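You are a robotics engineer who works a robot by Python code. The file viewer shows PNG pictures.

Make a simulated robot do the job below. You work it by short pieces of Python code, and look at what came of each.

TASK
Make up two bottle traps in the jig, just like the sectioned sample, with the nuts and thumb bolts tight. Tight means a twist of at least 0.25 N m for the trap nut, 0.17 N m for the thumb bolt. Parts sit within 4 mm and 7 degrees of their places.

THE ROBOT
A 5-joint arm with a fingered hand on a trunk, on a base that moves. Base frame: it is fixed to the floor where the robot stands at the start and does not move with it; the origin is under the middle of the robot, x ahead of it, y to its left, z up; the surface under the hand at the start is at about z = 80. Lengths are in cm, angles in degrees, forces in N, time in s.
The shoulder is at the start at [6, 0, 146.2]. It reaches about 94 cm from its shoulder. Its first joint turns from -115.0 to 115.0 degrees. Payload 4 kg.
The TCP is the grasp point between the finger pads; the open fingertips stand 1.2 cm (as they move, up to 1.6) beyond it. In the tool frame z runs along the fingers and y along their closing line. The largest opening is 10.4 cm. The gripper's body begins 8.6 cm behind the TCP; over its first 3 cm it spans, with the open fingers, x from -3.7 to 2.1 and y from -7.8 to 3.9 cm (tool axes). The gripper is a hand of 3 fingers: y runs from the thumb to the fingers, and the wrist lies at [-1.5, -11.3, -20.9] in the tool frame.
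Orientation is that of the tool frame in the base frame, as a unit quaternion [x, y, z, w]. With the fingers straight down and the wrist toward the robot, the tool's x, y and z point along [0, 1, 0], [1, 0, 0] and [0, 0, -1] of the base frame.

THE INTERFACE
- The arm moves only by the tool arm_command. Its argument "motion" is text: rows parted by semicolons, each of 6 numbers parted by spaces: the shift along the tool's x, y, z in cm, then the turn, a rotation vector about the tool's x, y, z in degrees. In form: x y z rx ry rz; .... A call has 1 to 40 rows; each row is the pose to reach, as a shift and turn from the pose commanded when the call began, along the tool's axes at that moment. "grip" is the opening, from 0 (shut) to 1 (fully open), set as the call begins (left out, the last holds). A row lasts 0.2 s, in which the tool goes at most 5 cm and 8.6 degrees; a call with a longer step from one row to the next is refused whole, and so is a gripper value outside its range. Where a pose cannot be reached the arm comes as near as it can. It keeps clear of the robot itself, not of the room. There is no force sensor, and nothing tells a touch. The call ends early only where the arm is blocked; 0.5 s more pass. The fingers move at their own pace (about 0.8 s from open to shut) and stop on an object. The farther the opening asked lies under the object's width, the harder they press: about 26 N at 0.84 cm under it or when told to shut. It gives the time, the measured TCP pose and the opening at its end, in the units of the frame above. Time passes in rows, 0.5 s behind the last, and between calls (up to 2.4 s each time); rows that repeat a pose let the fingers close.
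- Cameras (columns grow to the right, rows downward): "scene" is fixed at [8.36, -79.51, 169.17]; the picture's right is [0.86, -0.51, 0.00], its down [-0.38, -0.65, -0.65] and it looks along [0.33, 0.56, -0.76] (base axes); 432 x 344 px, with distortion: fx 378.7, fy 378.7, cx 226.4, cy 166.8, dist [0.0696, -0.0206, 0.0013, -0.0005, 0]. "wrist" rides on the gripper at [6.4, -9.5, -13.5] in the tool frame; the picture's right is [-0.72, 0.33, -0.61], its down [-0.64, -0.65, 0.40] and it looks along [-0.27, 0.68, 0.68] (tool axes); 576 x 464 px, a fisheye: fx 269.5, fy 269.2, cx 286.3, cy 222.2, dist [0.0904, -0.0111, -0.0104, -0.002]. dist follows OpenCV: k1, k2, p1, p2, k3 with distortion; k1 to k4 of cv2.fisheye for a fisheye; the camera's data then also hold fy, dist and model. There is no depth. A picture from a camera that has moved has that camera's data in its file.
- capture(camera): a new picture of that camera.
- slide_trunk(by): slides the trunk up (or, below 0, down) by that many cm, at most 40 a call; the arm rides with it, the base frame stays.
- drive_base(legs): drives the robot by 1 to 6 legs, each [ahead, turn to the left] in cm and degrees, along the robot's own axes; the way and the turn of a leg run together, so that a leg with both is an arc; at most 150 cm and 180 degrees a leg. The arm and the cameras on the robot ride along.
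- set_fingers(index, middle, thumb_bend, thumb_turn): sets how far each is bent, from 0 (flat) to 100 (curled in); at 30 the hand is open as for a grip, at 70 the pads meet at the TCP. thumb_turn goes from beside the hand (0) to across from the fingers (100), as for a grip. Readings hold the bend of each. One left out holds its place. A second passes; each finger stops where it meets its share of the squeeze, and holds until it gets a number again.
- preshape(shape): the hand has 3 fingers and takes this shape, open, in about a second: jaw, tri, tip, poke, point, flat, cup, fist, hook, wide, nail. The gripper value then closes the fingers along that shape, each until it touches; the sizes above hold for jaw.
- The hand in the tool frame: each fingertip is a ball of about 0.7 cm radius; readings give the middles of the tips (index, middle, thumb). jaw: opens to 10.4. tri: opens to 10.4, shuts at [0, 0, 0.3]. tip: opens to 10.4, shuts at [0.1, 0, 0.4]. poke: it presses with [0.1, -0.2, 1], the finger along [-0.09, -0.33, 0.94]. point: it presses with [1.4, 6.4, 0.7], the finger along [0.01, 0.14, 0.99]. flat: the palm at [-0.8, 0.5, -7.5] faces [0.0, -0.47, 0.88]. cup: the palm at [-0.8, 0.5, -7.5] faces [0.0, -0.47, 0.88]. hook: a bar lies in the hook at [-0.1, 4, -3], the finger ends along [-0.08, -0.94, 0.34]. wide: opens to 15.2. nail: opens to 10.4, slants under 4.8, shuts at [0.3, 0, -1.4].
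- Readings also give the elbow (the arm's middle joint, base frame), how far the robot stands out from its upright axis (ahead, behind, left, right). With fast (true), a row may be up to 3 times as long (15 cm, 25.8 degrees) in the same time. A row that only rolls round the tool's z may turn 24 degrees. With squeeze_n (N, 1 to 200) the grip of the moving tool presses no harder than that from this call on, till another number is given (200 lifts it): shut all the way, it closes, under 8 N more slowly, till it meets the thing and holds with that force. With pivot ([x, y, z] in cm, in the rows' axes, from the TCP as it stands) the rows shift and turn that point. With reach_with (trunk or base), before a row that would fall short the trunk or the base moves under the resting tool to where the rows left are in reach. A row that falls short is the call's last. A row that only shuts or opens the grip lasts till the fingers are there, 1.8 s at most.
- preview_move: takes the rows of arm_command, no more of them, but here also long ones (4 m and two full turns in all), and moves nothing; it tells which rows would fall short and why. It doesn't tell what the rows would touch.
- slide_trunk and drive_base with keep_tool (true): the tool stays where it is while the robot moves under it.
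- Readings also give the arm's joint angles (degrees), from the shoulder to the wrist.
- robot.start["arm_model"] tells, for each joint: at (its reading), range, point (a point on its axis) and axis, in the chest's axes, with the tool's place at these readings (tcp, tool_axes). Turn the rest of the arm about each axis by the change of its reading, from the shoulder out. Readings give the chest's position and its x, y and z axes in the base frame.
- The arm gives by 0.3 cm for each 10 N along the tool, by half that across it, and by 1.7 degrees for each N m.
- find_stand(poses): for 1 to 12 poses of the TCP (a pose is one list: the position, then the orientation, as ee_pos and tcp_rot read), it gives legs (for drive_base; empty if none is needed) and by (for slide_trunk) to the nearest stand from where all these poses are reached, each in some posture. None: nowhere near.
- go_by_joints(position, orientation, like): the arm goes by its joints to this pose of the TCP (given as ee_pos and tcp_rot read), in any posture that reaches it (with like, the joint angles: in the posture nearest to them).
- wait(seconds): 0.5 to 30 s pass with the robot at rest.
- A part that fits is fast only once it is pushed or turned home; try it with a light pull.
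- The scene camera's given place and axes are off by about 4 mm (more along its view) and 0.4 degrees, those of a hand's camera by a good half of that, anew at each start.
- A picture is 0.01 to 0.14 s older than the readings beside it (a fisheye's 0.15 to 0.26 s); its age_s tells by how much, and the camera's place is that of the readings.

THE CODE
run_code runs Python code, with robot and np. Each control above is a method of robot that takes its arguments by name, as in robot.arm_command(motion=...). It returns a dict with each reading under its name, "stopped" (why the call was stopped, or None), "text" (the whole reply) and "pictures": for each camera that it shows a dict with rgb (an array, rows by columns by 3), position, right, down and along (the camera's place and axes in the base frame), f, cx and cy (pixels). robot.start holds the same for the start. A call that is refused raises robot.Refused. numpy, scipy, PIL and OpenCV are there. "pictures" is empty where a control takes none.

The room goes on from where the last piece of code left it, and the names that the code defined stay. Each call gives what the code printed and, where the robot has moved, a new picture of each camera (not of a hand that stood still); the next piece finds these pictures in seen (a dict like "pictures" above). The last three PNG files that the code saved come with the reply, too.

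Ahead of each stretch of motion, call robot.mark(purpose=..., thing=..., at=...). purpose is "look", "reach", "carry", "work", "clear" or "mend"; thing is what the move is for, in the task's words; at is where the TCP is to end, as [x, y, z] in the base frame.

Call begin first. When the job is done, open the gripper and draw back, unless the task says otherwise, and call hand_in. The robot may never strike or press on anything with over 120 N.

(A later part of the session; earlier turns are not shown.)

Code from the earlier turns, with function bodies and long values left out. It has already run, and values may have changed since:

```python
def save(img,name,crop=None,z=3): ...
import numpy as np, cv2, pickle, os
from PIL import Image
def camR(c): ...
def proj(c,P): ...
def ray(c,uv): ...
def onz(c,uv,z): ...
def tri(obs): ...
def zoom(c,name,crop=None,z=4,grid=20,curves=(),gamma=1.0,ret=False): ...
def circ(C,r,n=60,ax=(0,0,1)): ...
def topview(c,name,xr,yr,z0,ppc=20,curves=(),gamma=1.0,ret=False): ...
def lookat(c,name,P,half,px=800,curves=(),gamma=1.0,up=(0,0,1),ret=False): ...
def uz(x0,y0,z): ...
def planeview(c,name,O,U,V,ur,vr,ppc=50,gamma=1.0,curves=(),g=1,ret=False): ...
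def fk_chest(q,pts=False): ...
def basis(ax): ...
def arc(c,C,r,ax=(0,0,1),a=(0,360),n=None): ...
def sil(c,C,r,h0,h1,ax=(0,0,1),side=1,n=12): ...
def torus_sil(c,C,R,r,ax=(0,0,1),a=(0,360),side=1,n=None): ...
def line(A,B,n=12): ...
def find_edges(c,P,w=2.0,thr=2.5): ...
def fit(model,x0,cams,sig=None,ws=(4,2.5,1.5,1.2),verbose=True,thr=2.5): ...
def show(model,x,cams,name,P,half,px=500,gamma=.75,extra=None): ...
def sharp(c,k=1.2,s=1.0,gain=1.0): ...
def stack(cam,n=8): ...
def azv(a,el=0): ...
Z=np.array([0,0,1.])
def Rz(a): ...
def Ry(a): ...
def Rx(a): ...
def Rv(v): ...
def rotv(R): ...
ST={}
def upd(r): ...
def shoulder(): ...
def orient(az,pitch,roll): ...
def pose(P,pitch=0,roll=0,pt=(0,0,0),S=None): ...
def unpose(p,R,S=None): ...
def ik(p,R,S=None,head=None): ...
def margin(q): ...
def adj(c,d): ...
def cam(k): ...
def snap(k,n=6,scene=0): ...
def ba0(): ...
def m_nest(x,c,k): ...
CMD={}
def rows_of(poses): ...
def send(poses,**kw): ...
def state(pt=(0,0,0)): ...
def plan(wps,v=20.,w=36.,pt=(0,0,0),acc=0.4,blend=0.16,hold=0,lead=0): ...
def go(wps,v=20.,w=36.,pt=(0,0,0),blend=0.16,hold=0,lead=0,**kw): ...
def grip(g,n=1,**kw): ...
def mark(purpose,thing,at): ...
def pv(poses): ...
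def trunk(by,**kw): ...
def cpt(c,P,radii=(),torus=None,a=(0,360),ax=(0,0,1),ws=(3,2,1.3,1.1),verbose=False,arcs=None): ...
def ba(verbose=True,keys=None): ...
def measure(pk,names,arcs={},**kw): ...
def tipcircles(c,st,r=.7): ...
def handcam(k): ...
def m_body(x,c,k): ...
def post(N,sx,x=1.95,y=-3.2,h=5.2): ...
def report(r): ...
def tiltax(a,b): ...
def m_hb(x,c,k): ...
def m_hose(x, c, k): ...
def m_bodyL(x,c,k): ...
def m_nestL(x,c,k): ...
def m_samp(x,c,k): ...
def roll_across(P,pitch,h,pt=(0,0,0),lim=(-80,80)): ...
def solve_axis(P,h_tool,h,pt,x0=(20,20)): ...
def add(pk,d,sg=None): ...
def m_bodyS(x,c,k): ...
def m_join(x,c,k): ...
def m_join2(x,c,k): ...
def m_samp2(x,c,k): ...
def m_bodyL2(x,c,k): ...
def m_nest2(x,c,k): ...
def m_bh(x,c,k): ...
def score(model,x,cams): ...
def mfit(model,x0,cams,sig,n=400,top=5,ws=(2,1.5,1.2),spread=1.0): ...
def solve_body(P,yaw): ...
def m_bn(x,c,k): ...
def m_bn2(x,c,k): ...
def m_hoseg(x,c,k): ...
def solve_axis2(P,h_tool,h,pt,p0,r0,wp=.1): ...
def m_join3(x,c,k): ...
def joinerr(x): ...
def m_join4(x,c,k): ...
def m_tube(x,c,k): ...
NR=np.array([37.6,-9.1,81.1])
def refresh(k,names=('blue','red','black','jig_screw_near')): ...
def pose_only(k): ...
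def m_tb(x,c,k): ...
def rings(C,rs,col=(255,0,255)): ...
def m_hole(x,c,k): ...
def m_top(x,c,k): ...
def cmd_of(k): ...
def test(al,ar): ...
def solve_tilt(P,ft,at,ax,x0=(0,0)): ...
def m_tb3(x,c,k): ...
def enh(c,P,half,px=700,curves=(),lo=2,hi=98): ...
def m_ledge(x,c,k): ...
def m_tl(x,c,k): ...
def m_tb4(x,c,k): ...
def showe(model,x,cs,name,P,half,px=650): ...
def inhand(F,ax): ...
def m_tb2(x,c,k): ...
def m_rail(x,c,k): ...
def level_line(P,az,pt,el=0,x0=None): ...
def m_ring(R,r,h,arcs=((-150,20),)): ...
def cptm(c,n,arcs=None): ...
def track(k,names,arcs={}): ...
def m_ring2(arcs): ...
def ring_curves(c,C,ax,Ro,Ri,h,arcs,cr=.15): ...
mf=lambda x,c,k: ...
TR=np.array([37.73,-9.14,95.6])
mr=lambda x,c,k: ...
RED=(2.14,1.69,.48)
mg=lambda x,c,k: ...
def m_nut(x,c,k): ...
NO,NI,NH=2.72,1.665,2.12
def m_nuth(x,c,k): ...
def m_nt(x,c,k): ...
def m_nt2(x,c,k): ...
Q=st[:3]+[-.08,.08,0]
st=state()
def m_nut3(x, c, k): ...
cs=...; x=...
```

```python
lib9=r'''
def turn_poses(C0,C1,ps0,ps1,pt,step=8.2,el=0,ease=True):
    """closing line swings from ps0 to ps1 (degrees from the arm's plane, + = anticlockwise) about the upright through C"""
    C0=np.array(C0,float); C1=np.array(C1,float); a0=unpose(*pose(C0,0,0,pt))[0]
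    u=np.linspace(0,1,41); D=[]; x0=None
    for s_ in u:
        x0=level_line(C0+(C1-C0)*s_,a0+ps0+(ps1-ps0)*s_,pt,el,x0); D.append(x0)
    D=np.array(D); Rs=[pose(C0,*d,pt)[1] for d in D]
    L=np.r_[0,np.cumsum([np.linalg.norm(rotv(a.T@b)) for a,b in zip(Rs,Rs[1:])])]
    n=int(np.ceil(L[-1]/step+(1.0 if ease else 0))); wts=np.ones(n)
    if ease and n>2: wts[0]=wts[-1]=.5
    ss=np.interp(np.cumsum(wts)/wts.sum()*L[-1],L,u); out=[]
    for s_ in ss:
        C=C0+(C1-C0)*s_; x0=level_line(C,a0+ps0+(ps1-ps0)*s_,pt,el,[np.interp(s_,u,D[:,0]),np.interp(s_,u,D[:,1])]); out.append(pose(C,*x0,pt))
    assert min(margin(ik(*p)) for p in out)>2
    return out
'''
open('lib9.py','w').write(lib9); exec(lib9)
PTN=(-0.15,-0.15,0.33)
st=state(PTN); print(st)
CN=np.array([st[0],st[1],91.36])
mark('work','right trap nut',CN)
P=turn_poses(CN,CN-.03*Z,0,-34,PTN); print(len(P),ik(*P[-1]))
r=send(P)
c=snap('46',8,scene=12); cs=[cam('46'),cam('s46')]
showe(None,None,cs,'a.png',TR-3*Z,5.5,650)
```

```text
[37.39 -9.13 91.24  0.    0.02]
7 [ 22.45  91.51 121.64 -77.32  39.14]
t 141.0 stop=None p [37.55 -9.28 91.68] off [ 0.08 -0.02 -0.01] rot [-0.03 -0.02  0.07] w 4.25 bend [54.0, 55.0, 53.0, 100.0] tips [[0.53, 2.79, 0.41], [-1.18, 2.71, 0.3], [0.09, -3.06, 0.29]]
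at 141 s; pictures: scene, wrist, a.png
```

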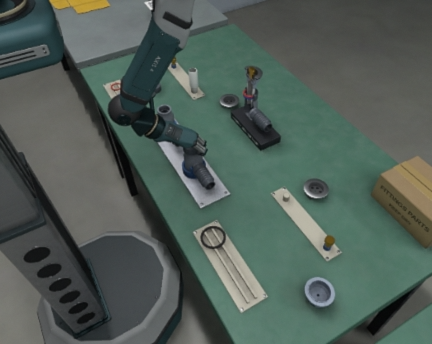

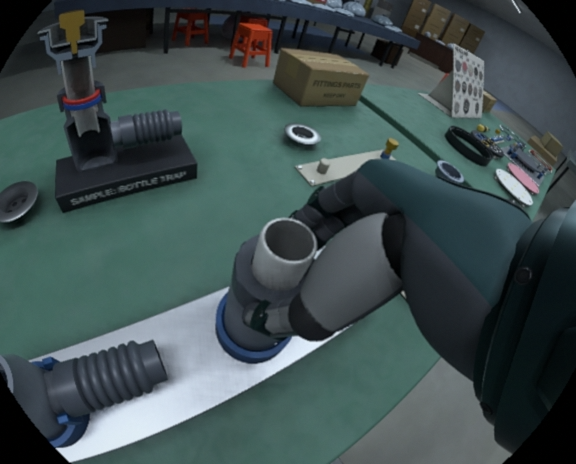

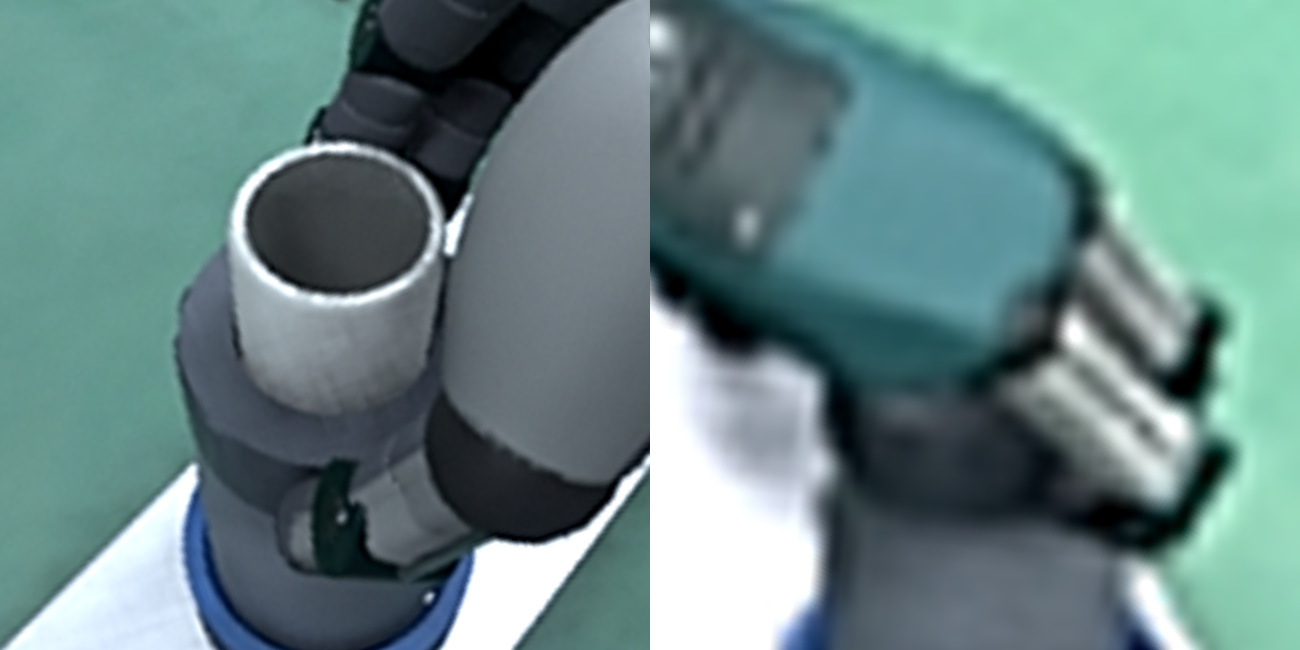

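```python
def m_nut4(x,c,k):
    T=np.array(x[:3]); ax=tiltax(x[4],x[5]); C=T-x[3]*ax; ro=unpose(c['st']['p'],c['st']['R'])[2]
    if ro>15: return [arc(c,T,1.32,ax),arc(c,T-.1*ax,1.6,ax,(100,260)),arc(c,C,1.63,ax,(-70,50)),arc(c,C,NO-.1,ax,(-110,-10)),sil(c,T,1.6,-2.5,-.4,ax,side=-1,n=6),sil(c,T,1.6,-2.5,-.4,ax,side=1,n=6)]
    return [arc(c,C,NO-.1,ax,(-110,30)),sil(c,C,NO,-NH+.3,-.3,ax,side=-1,n=6),arc(c,C-(NH-.05)*ax,NO,ax,(-80,40)),sil(c,T,1.6,-2.5,-.4,ax,side=-1,n=6),arc(c,C,1.63,ax,(-80,20)),arc(c,T-.1*ax,1.6,ax,(-100,-50))]
def nut_h(k,T0,h=3.0):
    c=cam(k); x=mfit(m_nut4,np.r_[T0,h,0,0],[c],sig=[.15,.15,.1,.2,.7,.7],n=900); return x
x46=nut_h('46',TR)
hold=lambda n:[(CMD['p'],CMD['R'])]*n
CN=np.array([37.5,-9.12,91.45])
P=hold(2)+turn_poses(CN,CN,-34,34,PTN,step=14)
r=send(P,grip=.68,fast=True)
c=snap('47',10,scene=12)
x47=nut_h('47',TR)
Image.fromarray(np.hstack([enh(cam(k),TR-3*Z,5,600,curves=m_nut4(x,cam(k),0))[1] for k,x in (('46',x46),('47',x47))])).save('a.png')
```

```text
fit [37.463, -9.112, 95.58, 2.824, -0.581, 0.156] sd [0.02, 0.03, 0.04, 0.05, 0.38, 0.33] med px [[0.16, 0.24, 0.31, 0.97, 0.16, 0.18]]
Traceback (most recent call last):
  File "code85", line 11, in <module>
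    P=hold(2)+turn_poses(CN,CN,-34,34,PTN,step=14)
              ~~~~~~~~~~^^^^^^^^^^^^^^^^^^^^^^^^^^
  File "code66", line 5, in level_line
    S=least_squares(lambda v:pose(P,v[0],v[1],pt)[1][:,1]-t,x0 if x0 is not None else [0,-(az-a0)*1.2]); assert S.cost<1e-6,S.cost
                                                                                                                ^^^^^^^^^^^
AssertionError: 0.00044013988025602105
at 141 s; pictures: none, as the robot has not moved
```

```python
def level_line(P,az,pt,el=0,x0=None):
    t=azv(az,-el); a0=unpose(*pose(P,0,0,pt))[0]
    x=np.array(x0 if x0 is not None else [el,-(az-a0)*1.2],float); f=lambda v:pose(P,v[0],v[1],pt)[1][:,1]-t
    for i in range(25):
        r0=f(x)
        if r0@r0<1e-14: break
        J=np.stack([(f(x+d)-r0)/1e-3 for d in np.eye(2)*1e-3],1); x=x-np.clip(np.linalg.lstsq(J,r0,rcond=None)[0],-15,15)
    assert r0@r0<1e-8; return x
P=hold(2)+turn_poses(CN,CN,-34,34,PTN,step=14)
r=send(P,grip=.68,fast=True)
c=snap('47',10,scene=12)
x47=nut_h('47',TR)
Image.fromarray(np.hstack([enh(cam(k),TR-3*Z,5,600,curves=m_nut4(x,cam(k),0))[1] for k,x in (('46',x46),('47',x47))])).save('a.png')
```

```text
t 144.2 stop=None p [37.64 -8.9  91.75] off [ 0.07 -0.09  0.06] rot [-0.05  0.06  0.28] w 7.22 bend [43.0, 43.0, 42.0, 99.0] tips [[0.68, 4.13, 0.4], [-1.1, 4.34, 0.45], [-0.03, -4.32, 0.31]]
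fit [37.67, -9.162, 95.619, 2.923, 0.547, 0.572] sd [0.08, 0.05, 0.09, 0.1, 0.5, 0.46] med px [[0.34, 0.45, 0.54, 0.35, 0.27, None]]
at 144 s; pictures: scene, wrist, a.png
```

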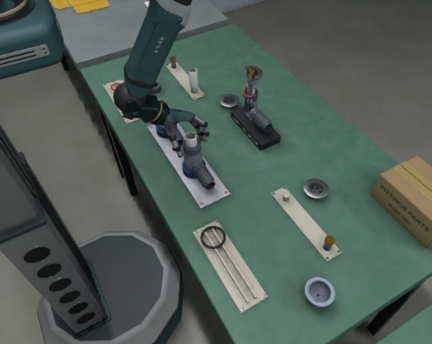

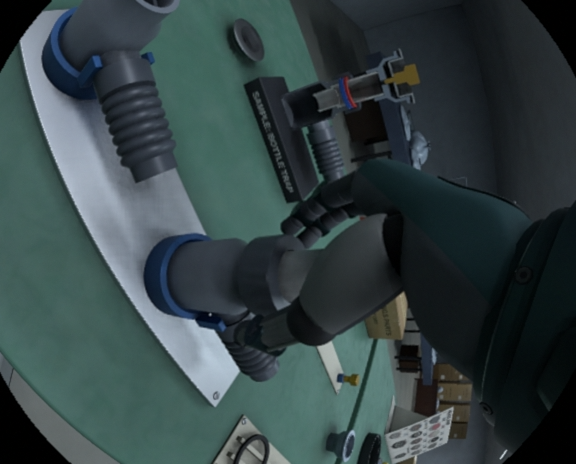

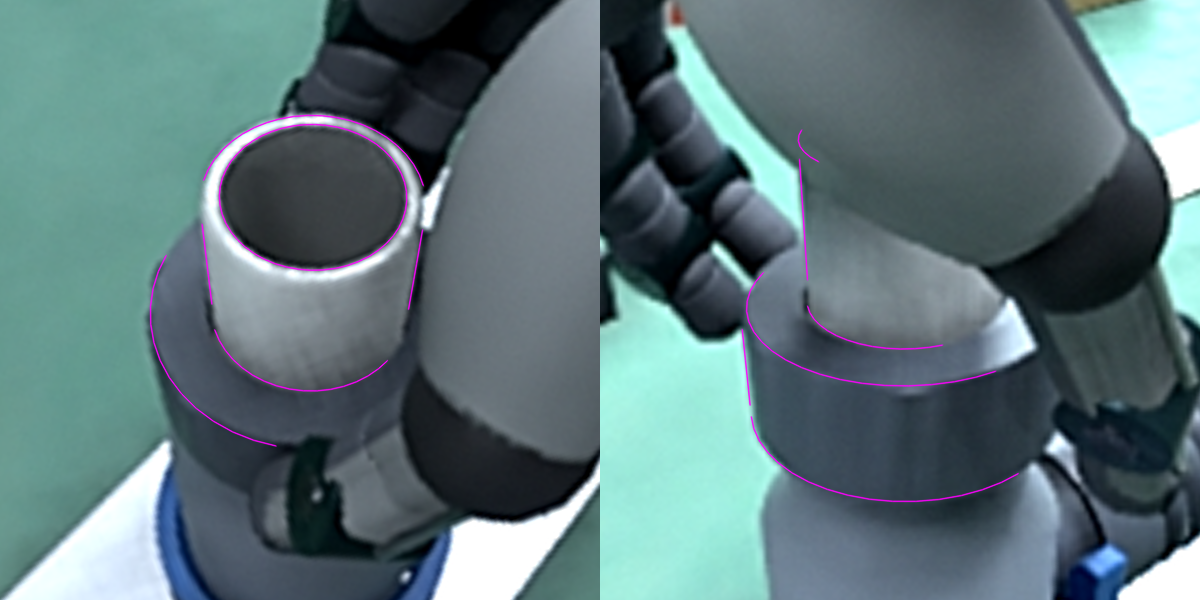

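```python
def cycle(C,pt,sq,ps=34,press=.2,follow=.06,gopen=.68,tag=None,back=True,el=0,nhold=3):
    C=np.array(C,float)
    W=turn_poses(C-press*Z,C-(press+follow)*Z,ps,-ps,pt,el=el)
    r=send(hold(nhold)+W,grip=0,squeeze_n=sq)
    if tag: snap(tag+'e',4)
    if back:
        r=send(hold(2)+turn_poses(C-follow*Z,C-follow*Z,-ps,ps,pt,step=14,el=el),grip=gopen,fast=True)
        if tag: snap(tag,10,scene=10)
def sideview(k,A,ur,vr,ppc=70,gamma=.6):
    c=cam(k); v=np.array(A)-c['position']; v[2]=0; v/=np.linalg.norm(v)
    d=dict(c); f=c['f32']; f=f+.8*(f-cv2.GaussianBlur(f,(0,0),1.0)); d['rgb']=np.clip(f*1.5,0,255).astype(np.uint8)
    return planeview(d,None,A,np.cross(v,Z),Z,ur,vr,ppc=ppc,gamma=gamma,g=1,ret=True)
CN=np.array([37.58,-9.1,91.45])
cycle(CN,PTN,10,tag='48'); CN[2]-=.06
cycle(CN,PTN,10,tag='49'); CN[2]-=.06
A=np.array([37.67,-9.13,90.6])
Image.fromarray(np.hstack([sideview(k,A,(-3.3,3.1),(-5,4)) for k in ('47','48','49')])).save('a.png')
for k in ('48e','49e'): nut_h(k,TR)
```

```text
t 148.9 stop=None p [37.73 -9.24 91.49] off [ 0.07 -0.01 -0.06] rot [0.12 0.13 0.16] w 4.49 bend [55.0, 54.0, 52.0, 99.0] tips [[0.56, 2.72, 0.37], [-1.11, 2.86, 0.35], [0.11, -3.27, 0.3]]
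t 151.9 stop=None p [37.8  -8.77 91.64] off [0.15 0.02 0.01] rot [ 0.05 -0.04  0.04] w 7.21 bend [43.0, 43.0, 42.0, 99.0] tips [[0.66, 4.21, 0.41], [-1.08, 4.3, 0.37], [0.02, -4.27, 0.35]]
t 156.2 stop=None p [37.62 -9.34 91.53] off [-0.04 -0.11  0.04] rot [ 0.04 -0.25 -0.03] w 4.43 bend [54.0, 54.0, 53.0, 100.0] tips [[0.77, 2.65, 0.37], [-1.17, 2.62, 0.35], [0.08, -3.39, 0.24]]
t 159.4 stop=None p [37.78 -8.75 91.64] off [0.13 0.04 0.07] rot [0.27 0.1  0.21] w 7.21 bend [43.0, 42.0, 43.0, 99.0] tips [[0.55, 4.27, 0.45], [-1.11, 4.27, 0.35], [0.01, -4.35, 0.4]]
fit [37.301, -9.211, 95.672, 2.958, -0.943, 0.013] sd [0.02, 0.03, 0.04, 0.05, 0.4, 0.32] med px [[0.15, 0.25, 0.1, 0.35, 0.24, 0.98]]
fit [37.3, -9.101, 95.652, 2.909, -1.156, -0.146] sd [0.02, 0.03, 0.04, 0.05, 0.4, 0.33] med px [[0.14, 0.36, 0.18, 0.8, 0.11, 0.84]]
at 159 s; pictures: scene, wrist, a.png
```

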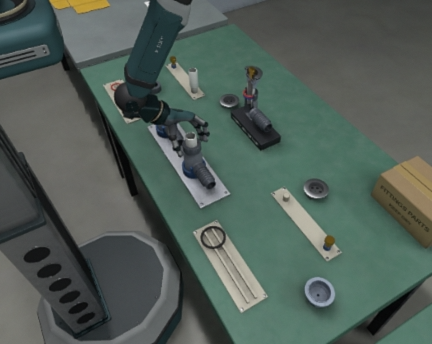

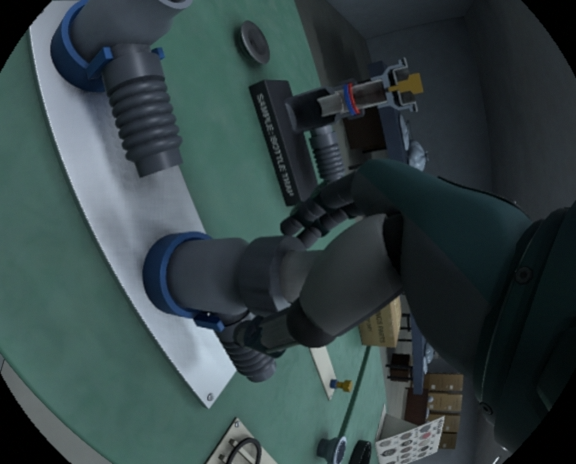

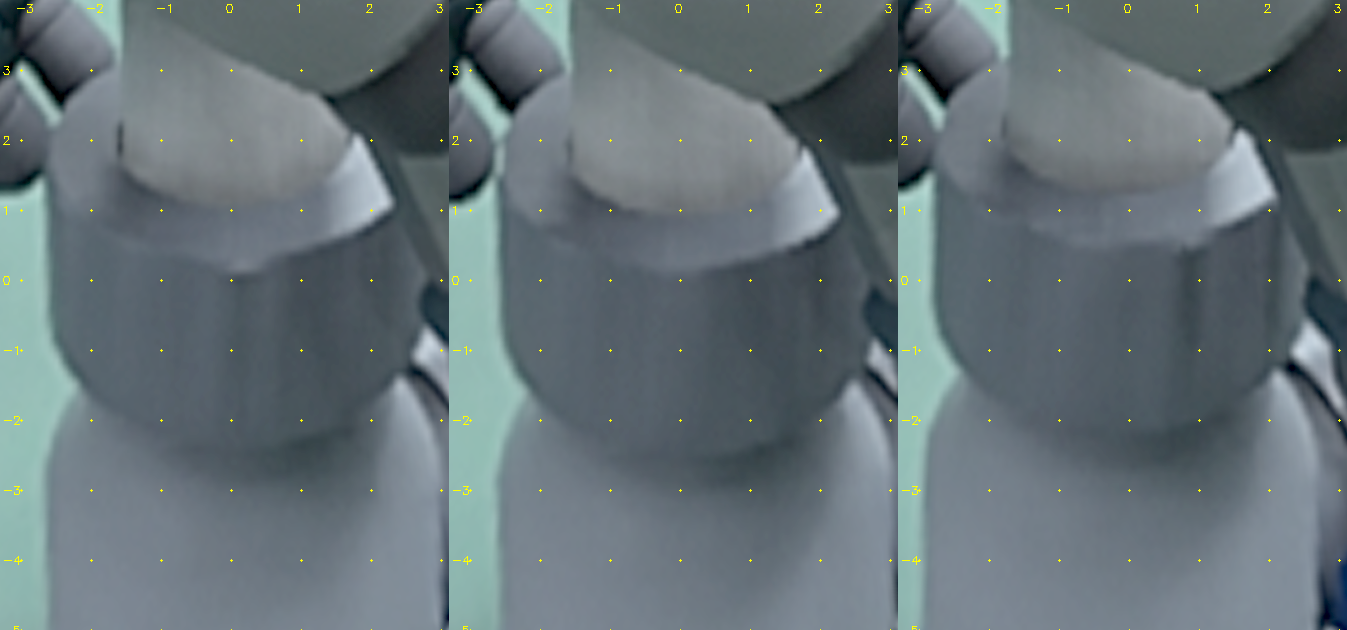

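```python
def m_nut5(x,c,k):
    C=np.array(x[:3]); ax=tiltax(x[3],x[4]); T=np.array(x[5:8])
    if c['model']=='radial':
        o=np.array([x[8],x[9],0]); return [arc(c,T+o,1.25),arc(c,C+o-(NH-.05)*ax,NO,ax,(-45,45)),arc(c,C+o,1.66,ax,(-60,60))]
    return [arc(c,C,NO-.1,ax,(-120,45)),sil(c,C,NO,-NH+.3,-.3,ax,side=-1,n=6),arc(c,C-(NH-.05)*ax,NO,ax,(-80,60)),arc(c,C,1.63,ax,(-80,60)),sil(c,T,1.6,-2.5,-.8,side=-1,n=6)]
ims=[]
for k in ('47','48','49'):
    cs=[cam(k),cam('s'+k)]
    x=mfit(m_nut5,np.r_[37.68,-9.13,92.72,0,0,37.68,-9.13,95.6,0,0],cs,sig=[.15,.15,.15,3,3,.1,.1,.08,.15,.15],n=1500)
    ims.append(np.vstack([enh(c,TR-3*Z,4.5,440,curves=m_nut5(x,c,i))[1] for i,c in enumerate(cs)]))
Image.fromarray(np.hstack(ims)).save('a.png')
Image.fromarray(np.hstack([enh(cam(k),TR-3*Z,5,440)[1] for k in ('46','48e','49e')])).save('b.png')
```

```text
fit [37.636, -9.189, 92.697, 1.453, 1.481, 37.612, -9.126, 95.589, -0.007, -0.01] sd [0.05, 0.03, 0.05, 0.61, 0.53, 0.06, 0.04, 0.06, 0.07, 0.07] med px [[0.38, 0.13, 0.48, 0.27, 0.27], [0.16, 0.37, 0.24]]
fit [37.588, -9.207, 92.589, 1.843, 1.528, 37.612, -9.118, 95.577, -0.024, 0.04] sd [0.05, 0.03, 0.05, 0.62, 0.54, 0.07, 0.04, 0.06, 0.07, 0.07] med px [[0.47, 0.12, 0.25, 0.16, 0.14], [0.22, 0.24, 0.27]]
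fit [37.839, -9.142, 92.737, 2.011, -0.41, 37.726, -9.025, 95.595, -0.141, -0.117] sd [0.05, 0.03, 0.05, 0.65, 0.58, 0.06, 0.04, 0.06, 0.06, 0.07] med px [[0.48, 0.17, 0.21, 0.37, 0.13], [0.24, 0.44, 0.07]]
at 159 s; pictures: a.png, b.png
```

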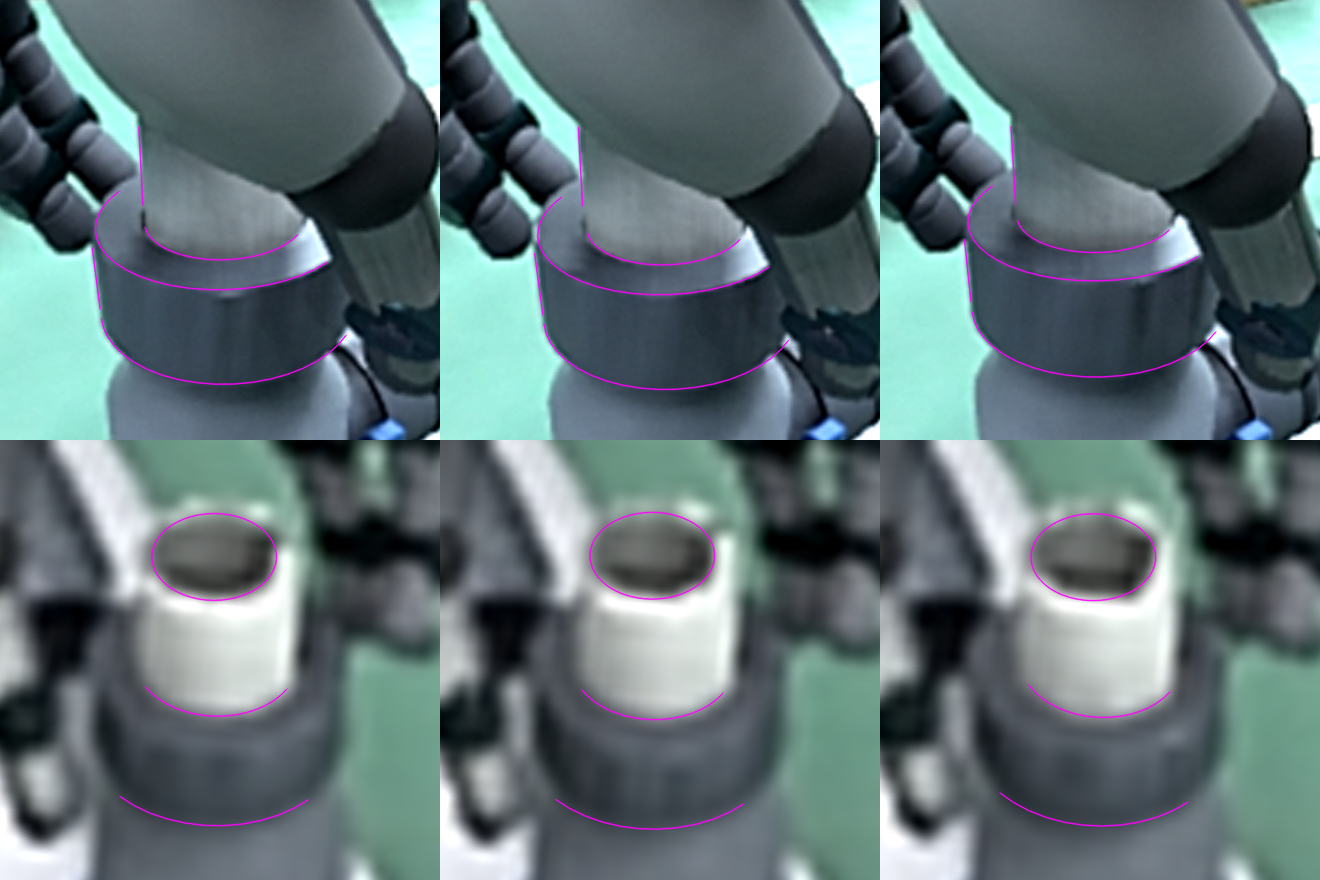

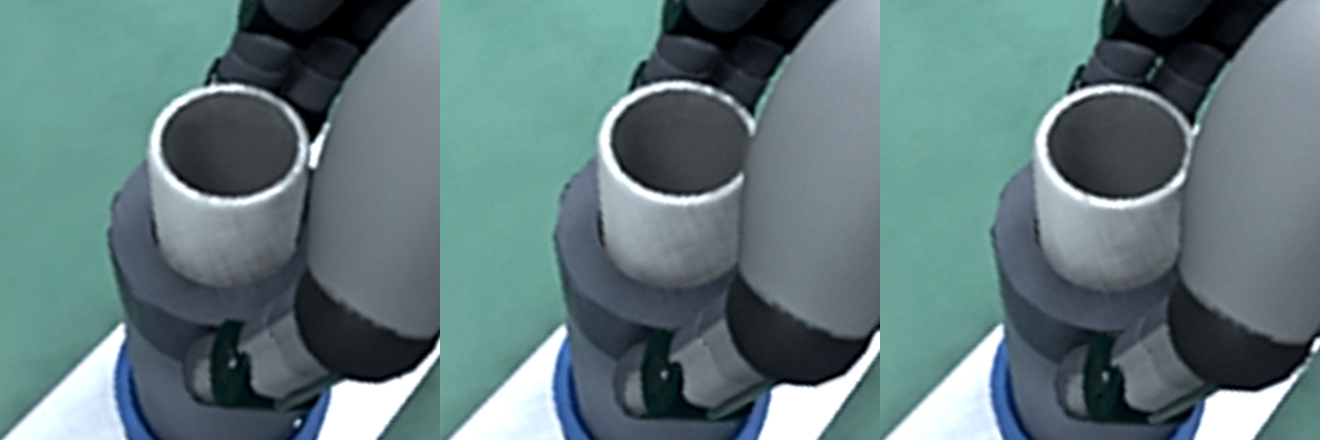

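```python
CN=np.array([37.66,-9.1,91.95])
P=turn_poses(CN,CN,34,28,PTN,ease=False)
r=send(P+[P[-1]]*1,grip=.62)
W=turn_poses(CN-.5*Z,CN-1.0*Z,28,-30,PTN,step=6.5)
r=send(hold(3)+[pose(CN-.4*Z,*state(PTN)[3:],PTN)]+W,grip=0,squeeze_n=10)
snap('50e',6); nut_h('50e',TR)
Image.fromarray(np.hstack([enh(cam(k),TR-3*Z,5,500)[1] for k in ('49e','50e')])).save('b.png')
```

```text
t 160.3 stop=None p [37.78 -8.87 92.18] off [ 0.01 -0.04 -0.03] rot [-0.03  0.06 -0.17] w 6.30 bend [45.0, 46.0, 46.0, 99.0] tips [[0.6, 3.97, 0.43], [-1.12, 3.91, 0.31], [0.02, -3.9, 0.29]]
t 164.7 stop=None p [37.77 -9.15 91.49] off [0.   0.05 0.18] rot [-0.11  0.08  0.33] w 4.46 bend [54.0, 55.0, 51.0, 99.0] tips [[0.58, 2.72, 0.42], [-1.06, 2.7, 0.4], [0.19, -3.39, 0.31]]
fit [37.545, -9.035, 95.603, 2.97, -0.261, 0.14] sd [0.02, 0.03, 0.04, 0.05, 0.4, 0.33] med px [[0.11, 0.27, 0.16, 0.81, 0.09, 0.67]]
at 165 s; pictures: scene, wrist, b.png
```

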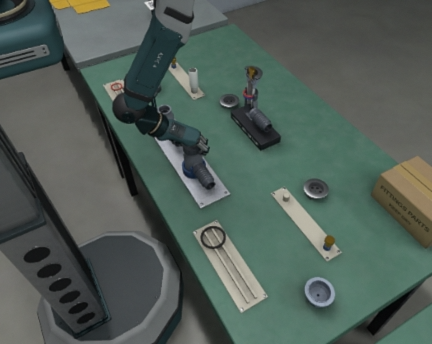

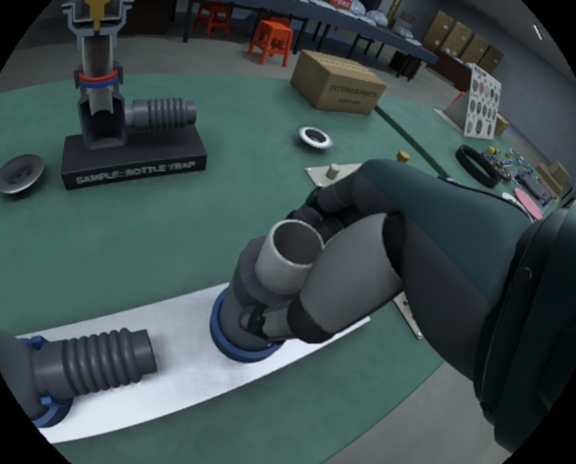

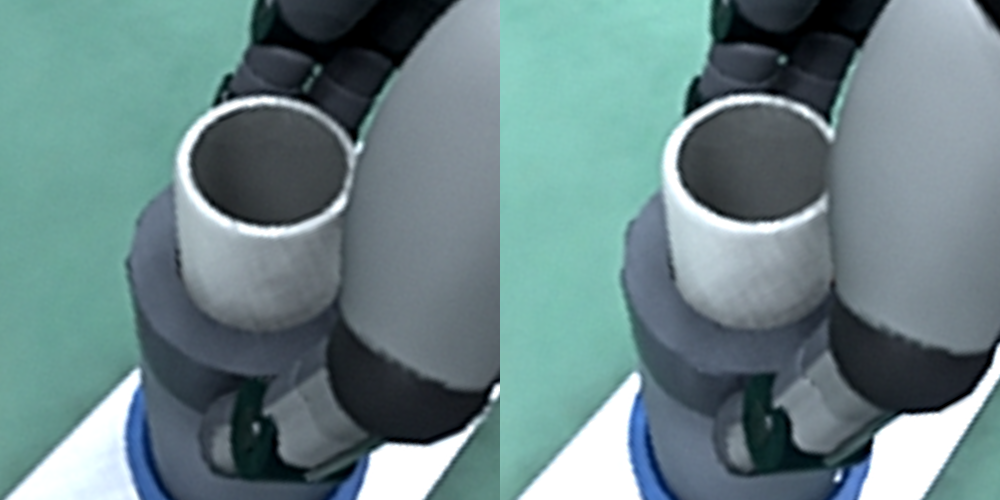

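```python
CN=np.array([37.66,-9.1,91.95])
st=state(PTN)
r=send(hold(2)+turn_poses(st[:3]+.15*Z,CN,-30,30,PTN,step=14),grip=.66,fast=True)
snap('50',16,scene=12)
def unwrap(c,C,R,h0,h1,a0=-80,a1=80,ppd=6,ppc=50,ax=Z,rel=False):
    v=c['position']-C; ac=np.degrees(np.arctan2(v[1],v[0])); A=np.arange(a0,a1,1/ppd)+(ac if rel else 0); H=np.arange(h1,h0,-1/ppc)
    u,w,ax=basis(ax); AA,HH=np.meshgrid(np.radians(A),H)
    P=C+R*(np.cos(AA)[...,None]*u+np.sin(AA)[...,None]*w)+HH[...,None]*ax
    uv=proj(c,P.reshape(-1,3)).astype(np.float32).reshape(AA.shape+(2,))
    return cv2.remap(c['f32'].mean(2),uv[...,0],uv[...,1],cv2.INTER_CUBIC),A
def ribs(keys,Cs,name,a0=70,a1=215):
    rows=[]
    for k,C in zip(keys,Cs):
        g,A=unwrap(cam(k),np.array(C),2.72,-1.9,.25,a0,a1,ppd=8,ppc=55)
        m=g[30:].mean(); g=g-cv2.GaussianBlur(g,(0,0),sigmaX=70,sigmaY=.5); im=np.clip(128+g/m*900,0,255).astype(np.uint8)
        for a in range(int(np.ceil(a0/10))*10,a1,10): cv2.putText(im,str(a),(int((a-a0)*8)-10,im.shape[0]-3),0,.4,255,1)
        cv2.putText(im,k,(3,14),0,.5,255,2); rows.append(im)
    Image.fromarray(np.vstack(rows)).save(name)
NC={}
for k in ('47','48','49','50'):
    cs=[cam(k),cam('s'+k)]
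    NC[k]=mfit(m_nut5,np.r_[37.68,-9.13,92.66,1,1,37.66,-9.13,95.6,0,0],cs,sig=[.15,.15,.15,2,2,.1,.1,.08,.15,.15],n=700)
ribs(list(NC),[x[:3] for x in NC.values()],'a.png')
topview(sharp(cam('11'),.8,gain=2),'b.png',(39.5,47),(31,39),82.2,ppc=80,gamma=.7)
```

```text
t 167.5 stop=None p [37.78 -8.87 92.21] off [ 0.02 -0.06  0.01] rot [-0.02 -0.05 -0.  ] w 7.06 bend [43.0, 44.0, 42.0, 99.0] tips [[0.63, 4.17, 0.45], [-1.17, 4.15, 0.47], [-0.05, -4.25, 0.31]]
fit [37.64, -9.191, 92.693, 1.485, 1.465, 37.605, -9.124, 95.586, -0.0, -0.006] sd [0.05, 0.03, 0.05, 0.6, 0.52, 0.06, 0.04, 0.06, 0.07, 0.07] med px [[0.39, 0.12, 0.45, 0.25, 0.26], [0.15, 0.36, 0.22]]
fit [37.593, -9.209, 92.577, 2.081, 1.548, 37.604, -9.116, 95.573, -0.016, 0.046] sd [0.05, 0.03, 0.05, 0.58, 0.54, 0.07, 0.04, 0.06, 0.07, 0.07] med px [[0.46, 0.12, 0.23, 0.17, 0.16], [0.21, 0.22, 0.26]]
fit [37.841, -9.141, 92.737, 1.981, -0.286, 37.719, -9.021, 95.596, -0.137, -0.122] sd [0.05, 0.03, 0.05, 0.63, 0.57, 0.06, 0.04, 0.06, 0.06, 0.07] med px [[0.52, 0.15, 0.2, 0.35, 0.11], [0.24, 0.46, 0.07]]
fit [37.783, -9.176, 92.641, 1.413, 3.024, 37.683, -9.046, 95.595, -0.123, -0.087] sd [0.04, 0.03, 0.05, 0.59, 0.58, 0.06, 0.04, 0.06, 0.06, 0.07] med px [[0.78, 0.78, 0.2, 0.14, 0.19], [0.21, 0.29, 0.1]]
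at 167 s; pictures: scene, wrist, a.png, b.png
```

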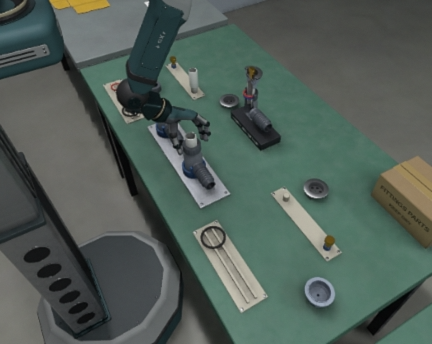

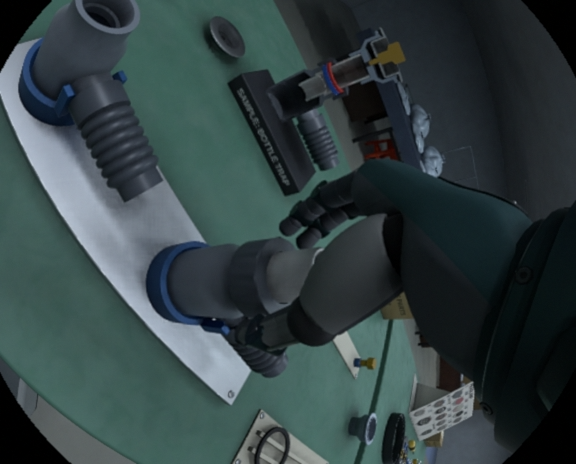

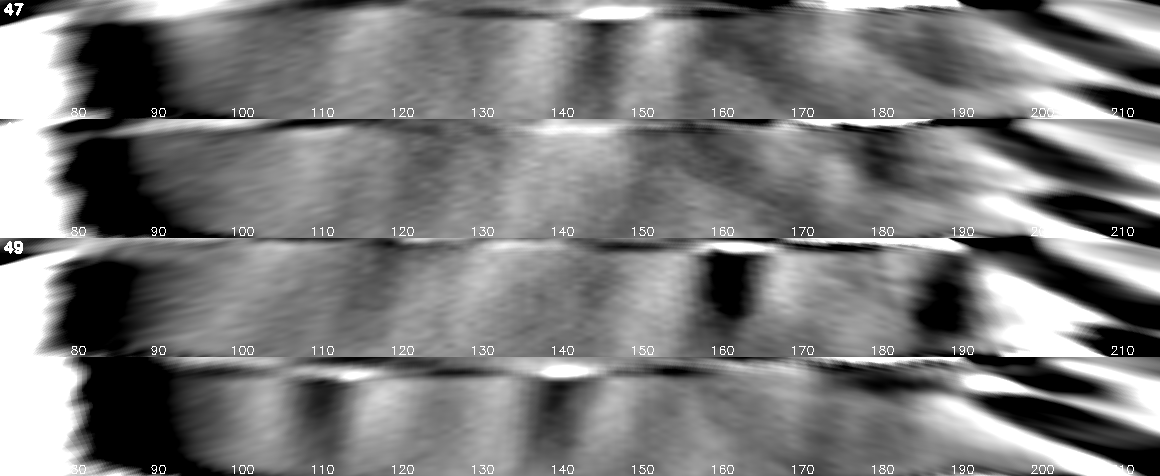

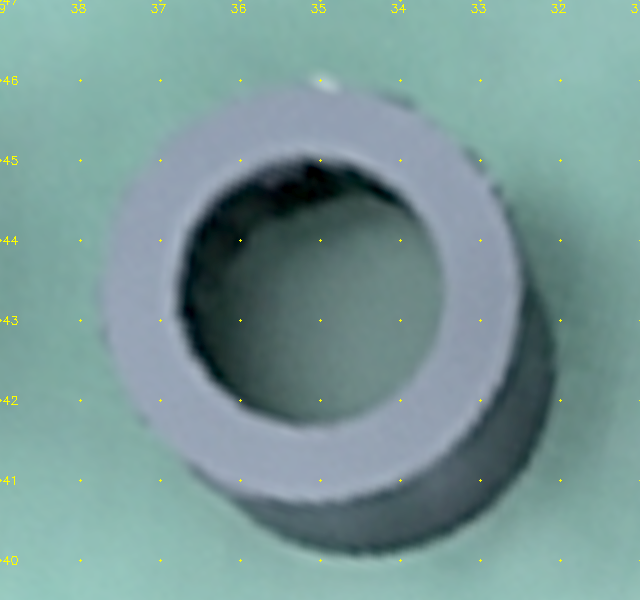

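```python
def pcycle(C,pt,sq,tag,ps=30,p0=.35,p1=.75,nxt=.08,gopen=.66,step=7.5,back=True,el=0,nhold=3,n=12):
    C=np.array(C,float); v0=state(pt)[3:]
    W=turn_poses(C-p0*Z,C-p1*Z,ps,-ps,pt,step=step,el=el)
    r=send(hold(nhold)+[pose(C-p0*.8*Z,*v0,pt)]+W,grip=0,squeeze_n=sq)
    snap(tag+'e',4)
    if back:
        r=send(hold(2)+turn_poses(C-(p1-.2)*Z,C-nxt*Z,-ps,ps,pt,step=14,el=el),grip=gopen,fast=True)
        snap(tag,n,scene=12)
def nutfit(k,T,z):
    cs=[cam(k),cam('s'+k)]
    NC[k]=mfit(m_nut5,np.r_[T[0]+.05,T[1]-.05,z,1,1,T,0,0],cs,sig=[.15,.15,.15,2,2,.1,.1,.08,.15,.15],n=700); return NC[k]
T0=np.array([37.66,-9.11,95.6])
pcycle(CN,PTN,10,'51'); CN[2]-=.08
nutfit('51',T0,92.58)
pcycle(CN,PTN,10,'52'); CN[2]-=.08
nutfit('52',T0,92.52)
ks=['50','51','52']; ribs(ks,[NC[k][:3] for k in ks],'a.png')
Image.fromarray(np.hstack([sideview(k,A,(-3.3,3.1),(-5,4)) for k in ks])).save('b.png')
for k in ('51e','52e'): nut_h(k,TR)
```

```text
t 171.7 stop=None p [37.87 -9.21 91.69] off [ 0.1  -0.01  0.13] rot [ 0.15 -0.18  0.12] w 4.55 bend [54.0, 54.0, 53.0, 100.0] tips [[0.56, 2.81, 0.42], [-1.09, 2.8, 0.37], [0.0, -3.45, 0.26]]
t 174.8 stop=None p [37.81 -8.75 92.08] off [ 0.05  0.06 -0.04] rot [ 0.14 -0.03  0.02] w 6.78 bend [43.0, 44.0, 44.0, 99.0] tips [[0.69, 4.23, 0.49], [-1.1, 4.06, 0.4], [0.12, -4.38, 0.29]]
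fit [37.737, -9.122, 92.519, 2.395, 0.209, 37.676, -9.016, 95.568, -0.069, -0.077] sd [0.05, 0.03, 0.05, 0.59, 0.54, 0.06, 0.04, 0.06, 0.06, 0.07] med px [[0.51, 0.19, 0.2, 0.26, 0.15], [0.2, 0.3, 0.08]]
t 178.9 stop=None p [37.71 -9.2  91.63] off [-0.06  0.    0.15] rot [-0.14 -0.17  0.29] w 4.53 bend [53.0, 54.0, 50.0, 100.0] tips [[0.66, 2.74, 0.43], [-1.19, 2.82, 0.45], [0.08, -3.34, 0.26]]
t 181.7 stop=None p [37.73 -8.84 91.94] off [-0.03 -0.03 -0.1 ] rot [0.03 0.08 0.3 ] w 6.89 bend [44.0, 44.0, 44.0, 99.0] tips [[0.53, 4.01, 0.42], [-1.1, 4.11, 0.43], [-0.02, -4.29, 0.25]]
fit [37.683, -9.015, 92.383, 1.502, 1.641, 37.69, -8.96, 95.561, -0.049, -0.109] sd [0.05, 0.03, 0.05, 0.62, 0.59, 0.06, 0.04, 0.06, 0.07, 0.07] med px [[0.45, 0.86, 0.2, 0.3, 0.16], [0.17, 0.29, 0.09]]
fit [37.489, -9.04, 95.579, 3.0, -0.606, -0.412] sd [0.02, 0.03, 0.04, 0.05, 0.4, 0.34] med px [[0.12, 0.18, 0.17, 0.88, 0.16, 0.6]]
fit [37.522, -9.066, 95.667, 3.03, -0.347, 0.196] sd [0.02, 0.03, 0.04, 0.05, 0.4, 0.33] med px [[0.11, 0.31, 0.09, 0.85, 0.07, 0.56]]
at 182 s; pictures: scene, wrist, a.png, b.png
```

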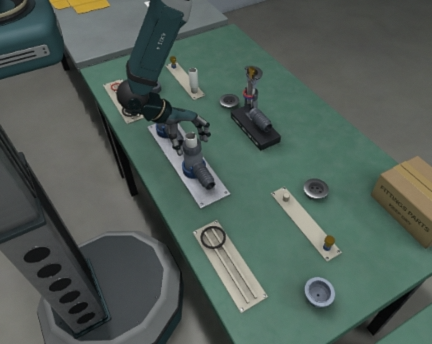

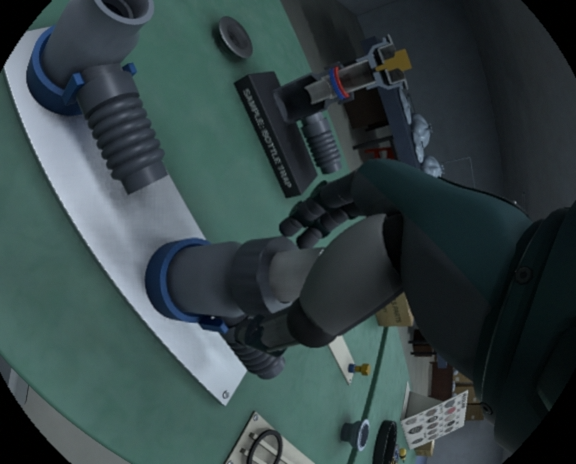

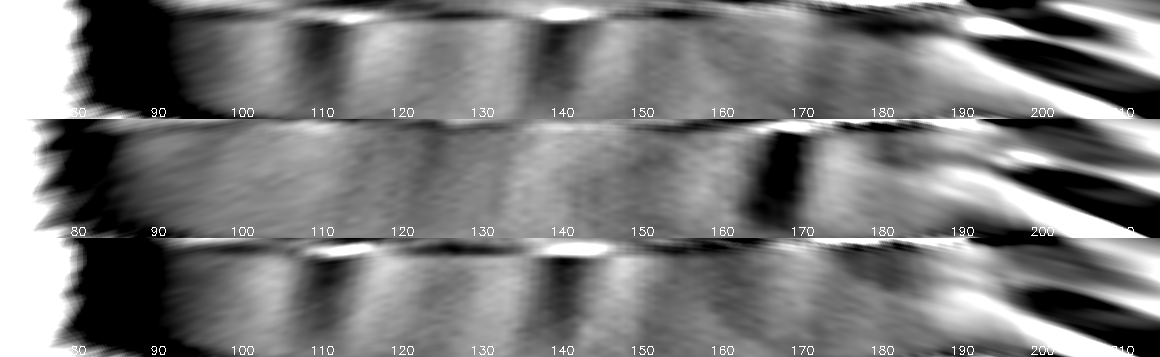

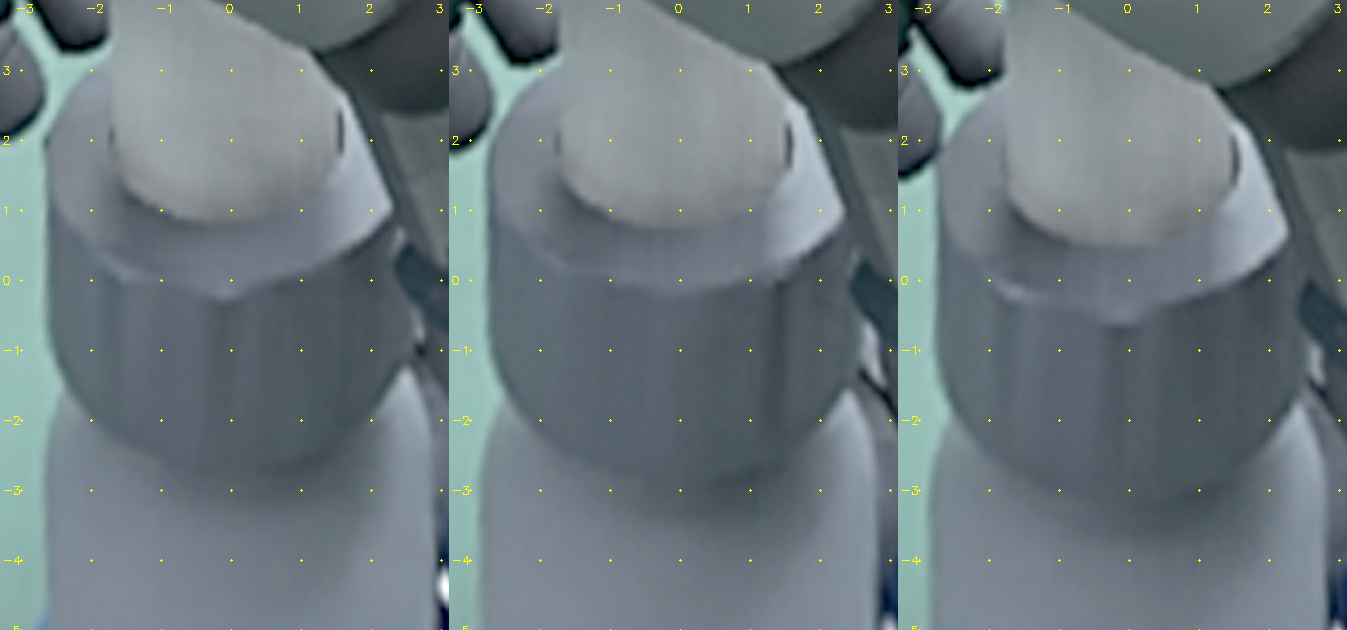

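```python
def cone_sil(c,B,ax,side,r0=2.8,z0=7.1,r1=2.2,z1=7.9,f=.55):
    v=c['position']-(B+z0*ax); e=np.arcsin(v@ax/np.linalg.norm(v)); D=np.linalg.norm(v)*np.cos(e); al=np.arctan2(r0-r1,z1-z0)
    p0=np.degrees(np.arccos(r0/D)); p1=np.degrees(np.arccos(np.clip(r0/D-np.tan(al)*np.tan(e),-1,1)))
    a=arc(c,B+z0*ax,r0,ax,(0,1),2)
    u=c['position']-B; u=u-ax*(u@ax); u/=np.linalg.norm(u); w=np.cross(ax,u); dr=lambda p:np.cos(np.radians(p))*u+side*np.sin(np.radians(p))*w
    return np.array([B+z0*ax+r0*dr(p) for p in np.linspace(p0,p1,5)]+[B+(z0+(z1-z0)*t)*ax+(r0+(r1-r0)*t)*dr(p1) for t in np.linspace(.12,f,4)])
def m_nut6(x,c,k):
    B=np.array(x[:3]); ax=tiltax(x[3],x[4]); C=B+x[5]*ax
    return [arc(c,C-(NH-.05)*ax,NO,ax,(-75,55)),arc(c,C,1.63,ax,(-75,60)),arc(c,C,NO-.1,ax,(-120,45)),cone_sil(c,B,ax,-1,f=.3),cone_sil(c,B,ax,1,f=.3),sil(c,B,2.79,3.5,6.8,ax,-1),arc(c,B+2.5*Z,2.96,a=(-60,40)),arc(c,B,3.56,a=(-60,40))]
def m_nut7(x,c,k):
    T=np.array(x[:3]); C=T-x[3]*Z; return [arc(c,T,1.25),arc(c,C,1.66,a=(-65,65)),arc(c,C-(NH-.05)*Z,NO,a=(-45,45))]
def nuth(k,N,h=11.55):
    x=fit(m_nut6,np.r_[N,0,0,h],[cam(k)],sig=[.2,.2,.15,1,1,.3],ws=(3,2,1.5,1.2),verbose=False)
    y=fit(m_nut7,np.r_[N[:2],95.58,14.5-h],[cam('s'+k)],sig=[.3,.3,.001,.4],ws=(2,1.5,1.2),verbose=False)
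    print(k,'over body foot %.2f tilt %.1f %.1f | under tube top %.2f tube xy %.2f %.2f'%(x[5],x[3],x[4],y[3],y[0],y[1])); return x
X6={k:nuth(k,NR) for k in ('47','48','49','50','51','52')}
showe(m_nut6,X6['52'],[cam('52')],'a.png',NR+7*Z,7,700)
```

```text
47 over body foot 11.74 tilt -0.1 1.4 | under tube top 2.93 tube xy 37.61 -9.14
48 over body foot 11.60 tilt 0.2 1.2 | under tube top 2.99 tube xy 37.58 -9.10
49 over body foot 11.47 tilt -0.7 0.4 | under tube top 2.99 tube xy 37.61 -9.15
50 over body foot 11.54 tilt 1.0 -0.6 | under tube top 3.03 tube xy 37.58 -9.13
51 over body foot 11.54 tilt 0.2 0.4 | under tube top 3.10 tube xy 37.60 -9.14
52 over body foot 11.39 tilt 0.4 0.9 | under tube top 3.14 tube xy 37.63 -9.13
at 182 s; pictures: a.png
```

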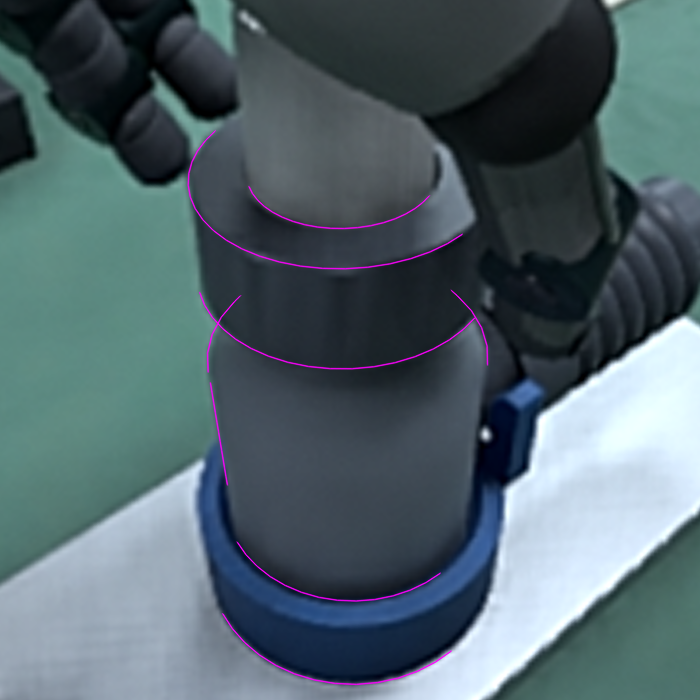

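```python
def track_nut(k,T,z):
    cs=[cam(k),cam('s'+k)]
    NC[k]=fit(m_nut5,np.r_[T[0]+.05,T[1]-.0,z,1.5,1.3,T,0,0],cs,sig=[.15,.15,.15,1,1,.1,.1,.08,.15,.15],ws=(3,2,1.5,1.2),verbose=False)
    y=fit(m_nut7,np.r_[T[:2],95.58,95.58-z],[cam('s'+k)],sig=[.3,.3,.001,.4],ws=(2,1.5,1.2),verbose=False)
    print(k,'nut',NC[k][:5],'under tube top %.2f tube xy %.2f %.2f'%(y[3],y[0],y[1])); return 95.58-y[3]
CN[2]=91.78; z=92.44
for k in ('53','54','55'):
    pcycle(CN,PTN,10,k,ps=30 if k=='53' else 30,p0=.25,p1=.55,nxt=.05,step=8.2); CN[2]-=.05
    z=track_nut(k,T0,z-.05)
ks=['52','53','54','55']; ribs(ks,[NC[k][:3] for k in ks],'a.png')
```

```text
t 186.3 stop=None p [37.77 -9.16 91.61] off [0.   0.04 0.02] rot [0.22 0.2  0.27] w 4.57 bend [53.0, 53.0, 53.0, 100.0] tips [[0.63, 2.92, 0.4], [-1.17, 2.84, 0.41], [0.15, -3.27, 0.26]]
t 189.2 stop=None p [37.73 -8.75 91.85] off [-0.03  0.06 -0.13] rot [ 0.12 -0.02  0.11] w 6.95 bend [43.0, 44.0, 43.0, 99.0] tips [[0.62, 4.26, 0.4], [-1.12, 4.19, 0.48], [-0.02, -4.25, 0.31]]
53 nut [37.77 -9.15 92.5   1.83  0.62] under tube top 3.19 tube xy 37.60 -9.13
t 193.7 stop=None p [37.86 -9.11 91.63] off [0.09 0.09 0.09] rot [ 0.11 -0.08  0.12] w 4.48 bend [54.0, 54.0, 51.0, 100.0] tips [[0.56, 2.79, 0.47], [-1.12, 2.81, 0.4], [-0.02, -3.44, 0.29]]
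t 196.6 stop=None p [37.89 -8.72 91.92] off [ 0.13  0.09 -0.01] rot [0.03 0.08 0.27] w 7.04 bend [44.0, 43.0, 42.0, 99.0] tips [[0.64, 4.17, 0.45], [-1.05, 4.2, 0.38], [0.0, -4.28, 0.26]]
54 nut [37.62 -9.15 92.4   1.62  0.45] under tube top 3.24 tube xy 37.62 -9.11
t 200.7 stop=None p [37.85 -9.21 91.54] off [ 0.08 -0.01  0.05] rot [-0.05  0.22  0.35] w 4.44 bend [54.0, 54.0, 53.0, 100.0] tips [[0.61, 2.71, 0.47], [-1.12, 2.77, 0.36], [0.03, -3.49, 0.28]]
t 203.6 stop=None p [37.74 -8.76 91.73] off [-0.02  0.05 -0.15] rot [-0.27 -0.14  0.14] w 6.75 bend [44.0, 43.0, 44.0, 99.0] tips [[0.64, 4.23, 0.44], [-1.07, 4.25, 0.45], [-0.03, -4.28, 0.3]]
55 nut [37.75 -9.1  92.37  1.86  0.01] under tube top 3.27 tube xy 37.61 -9.12
at 204 s; pictures: scene, wrist, a.png
```

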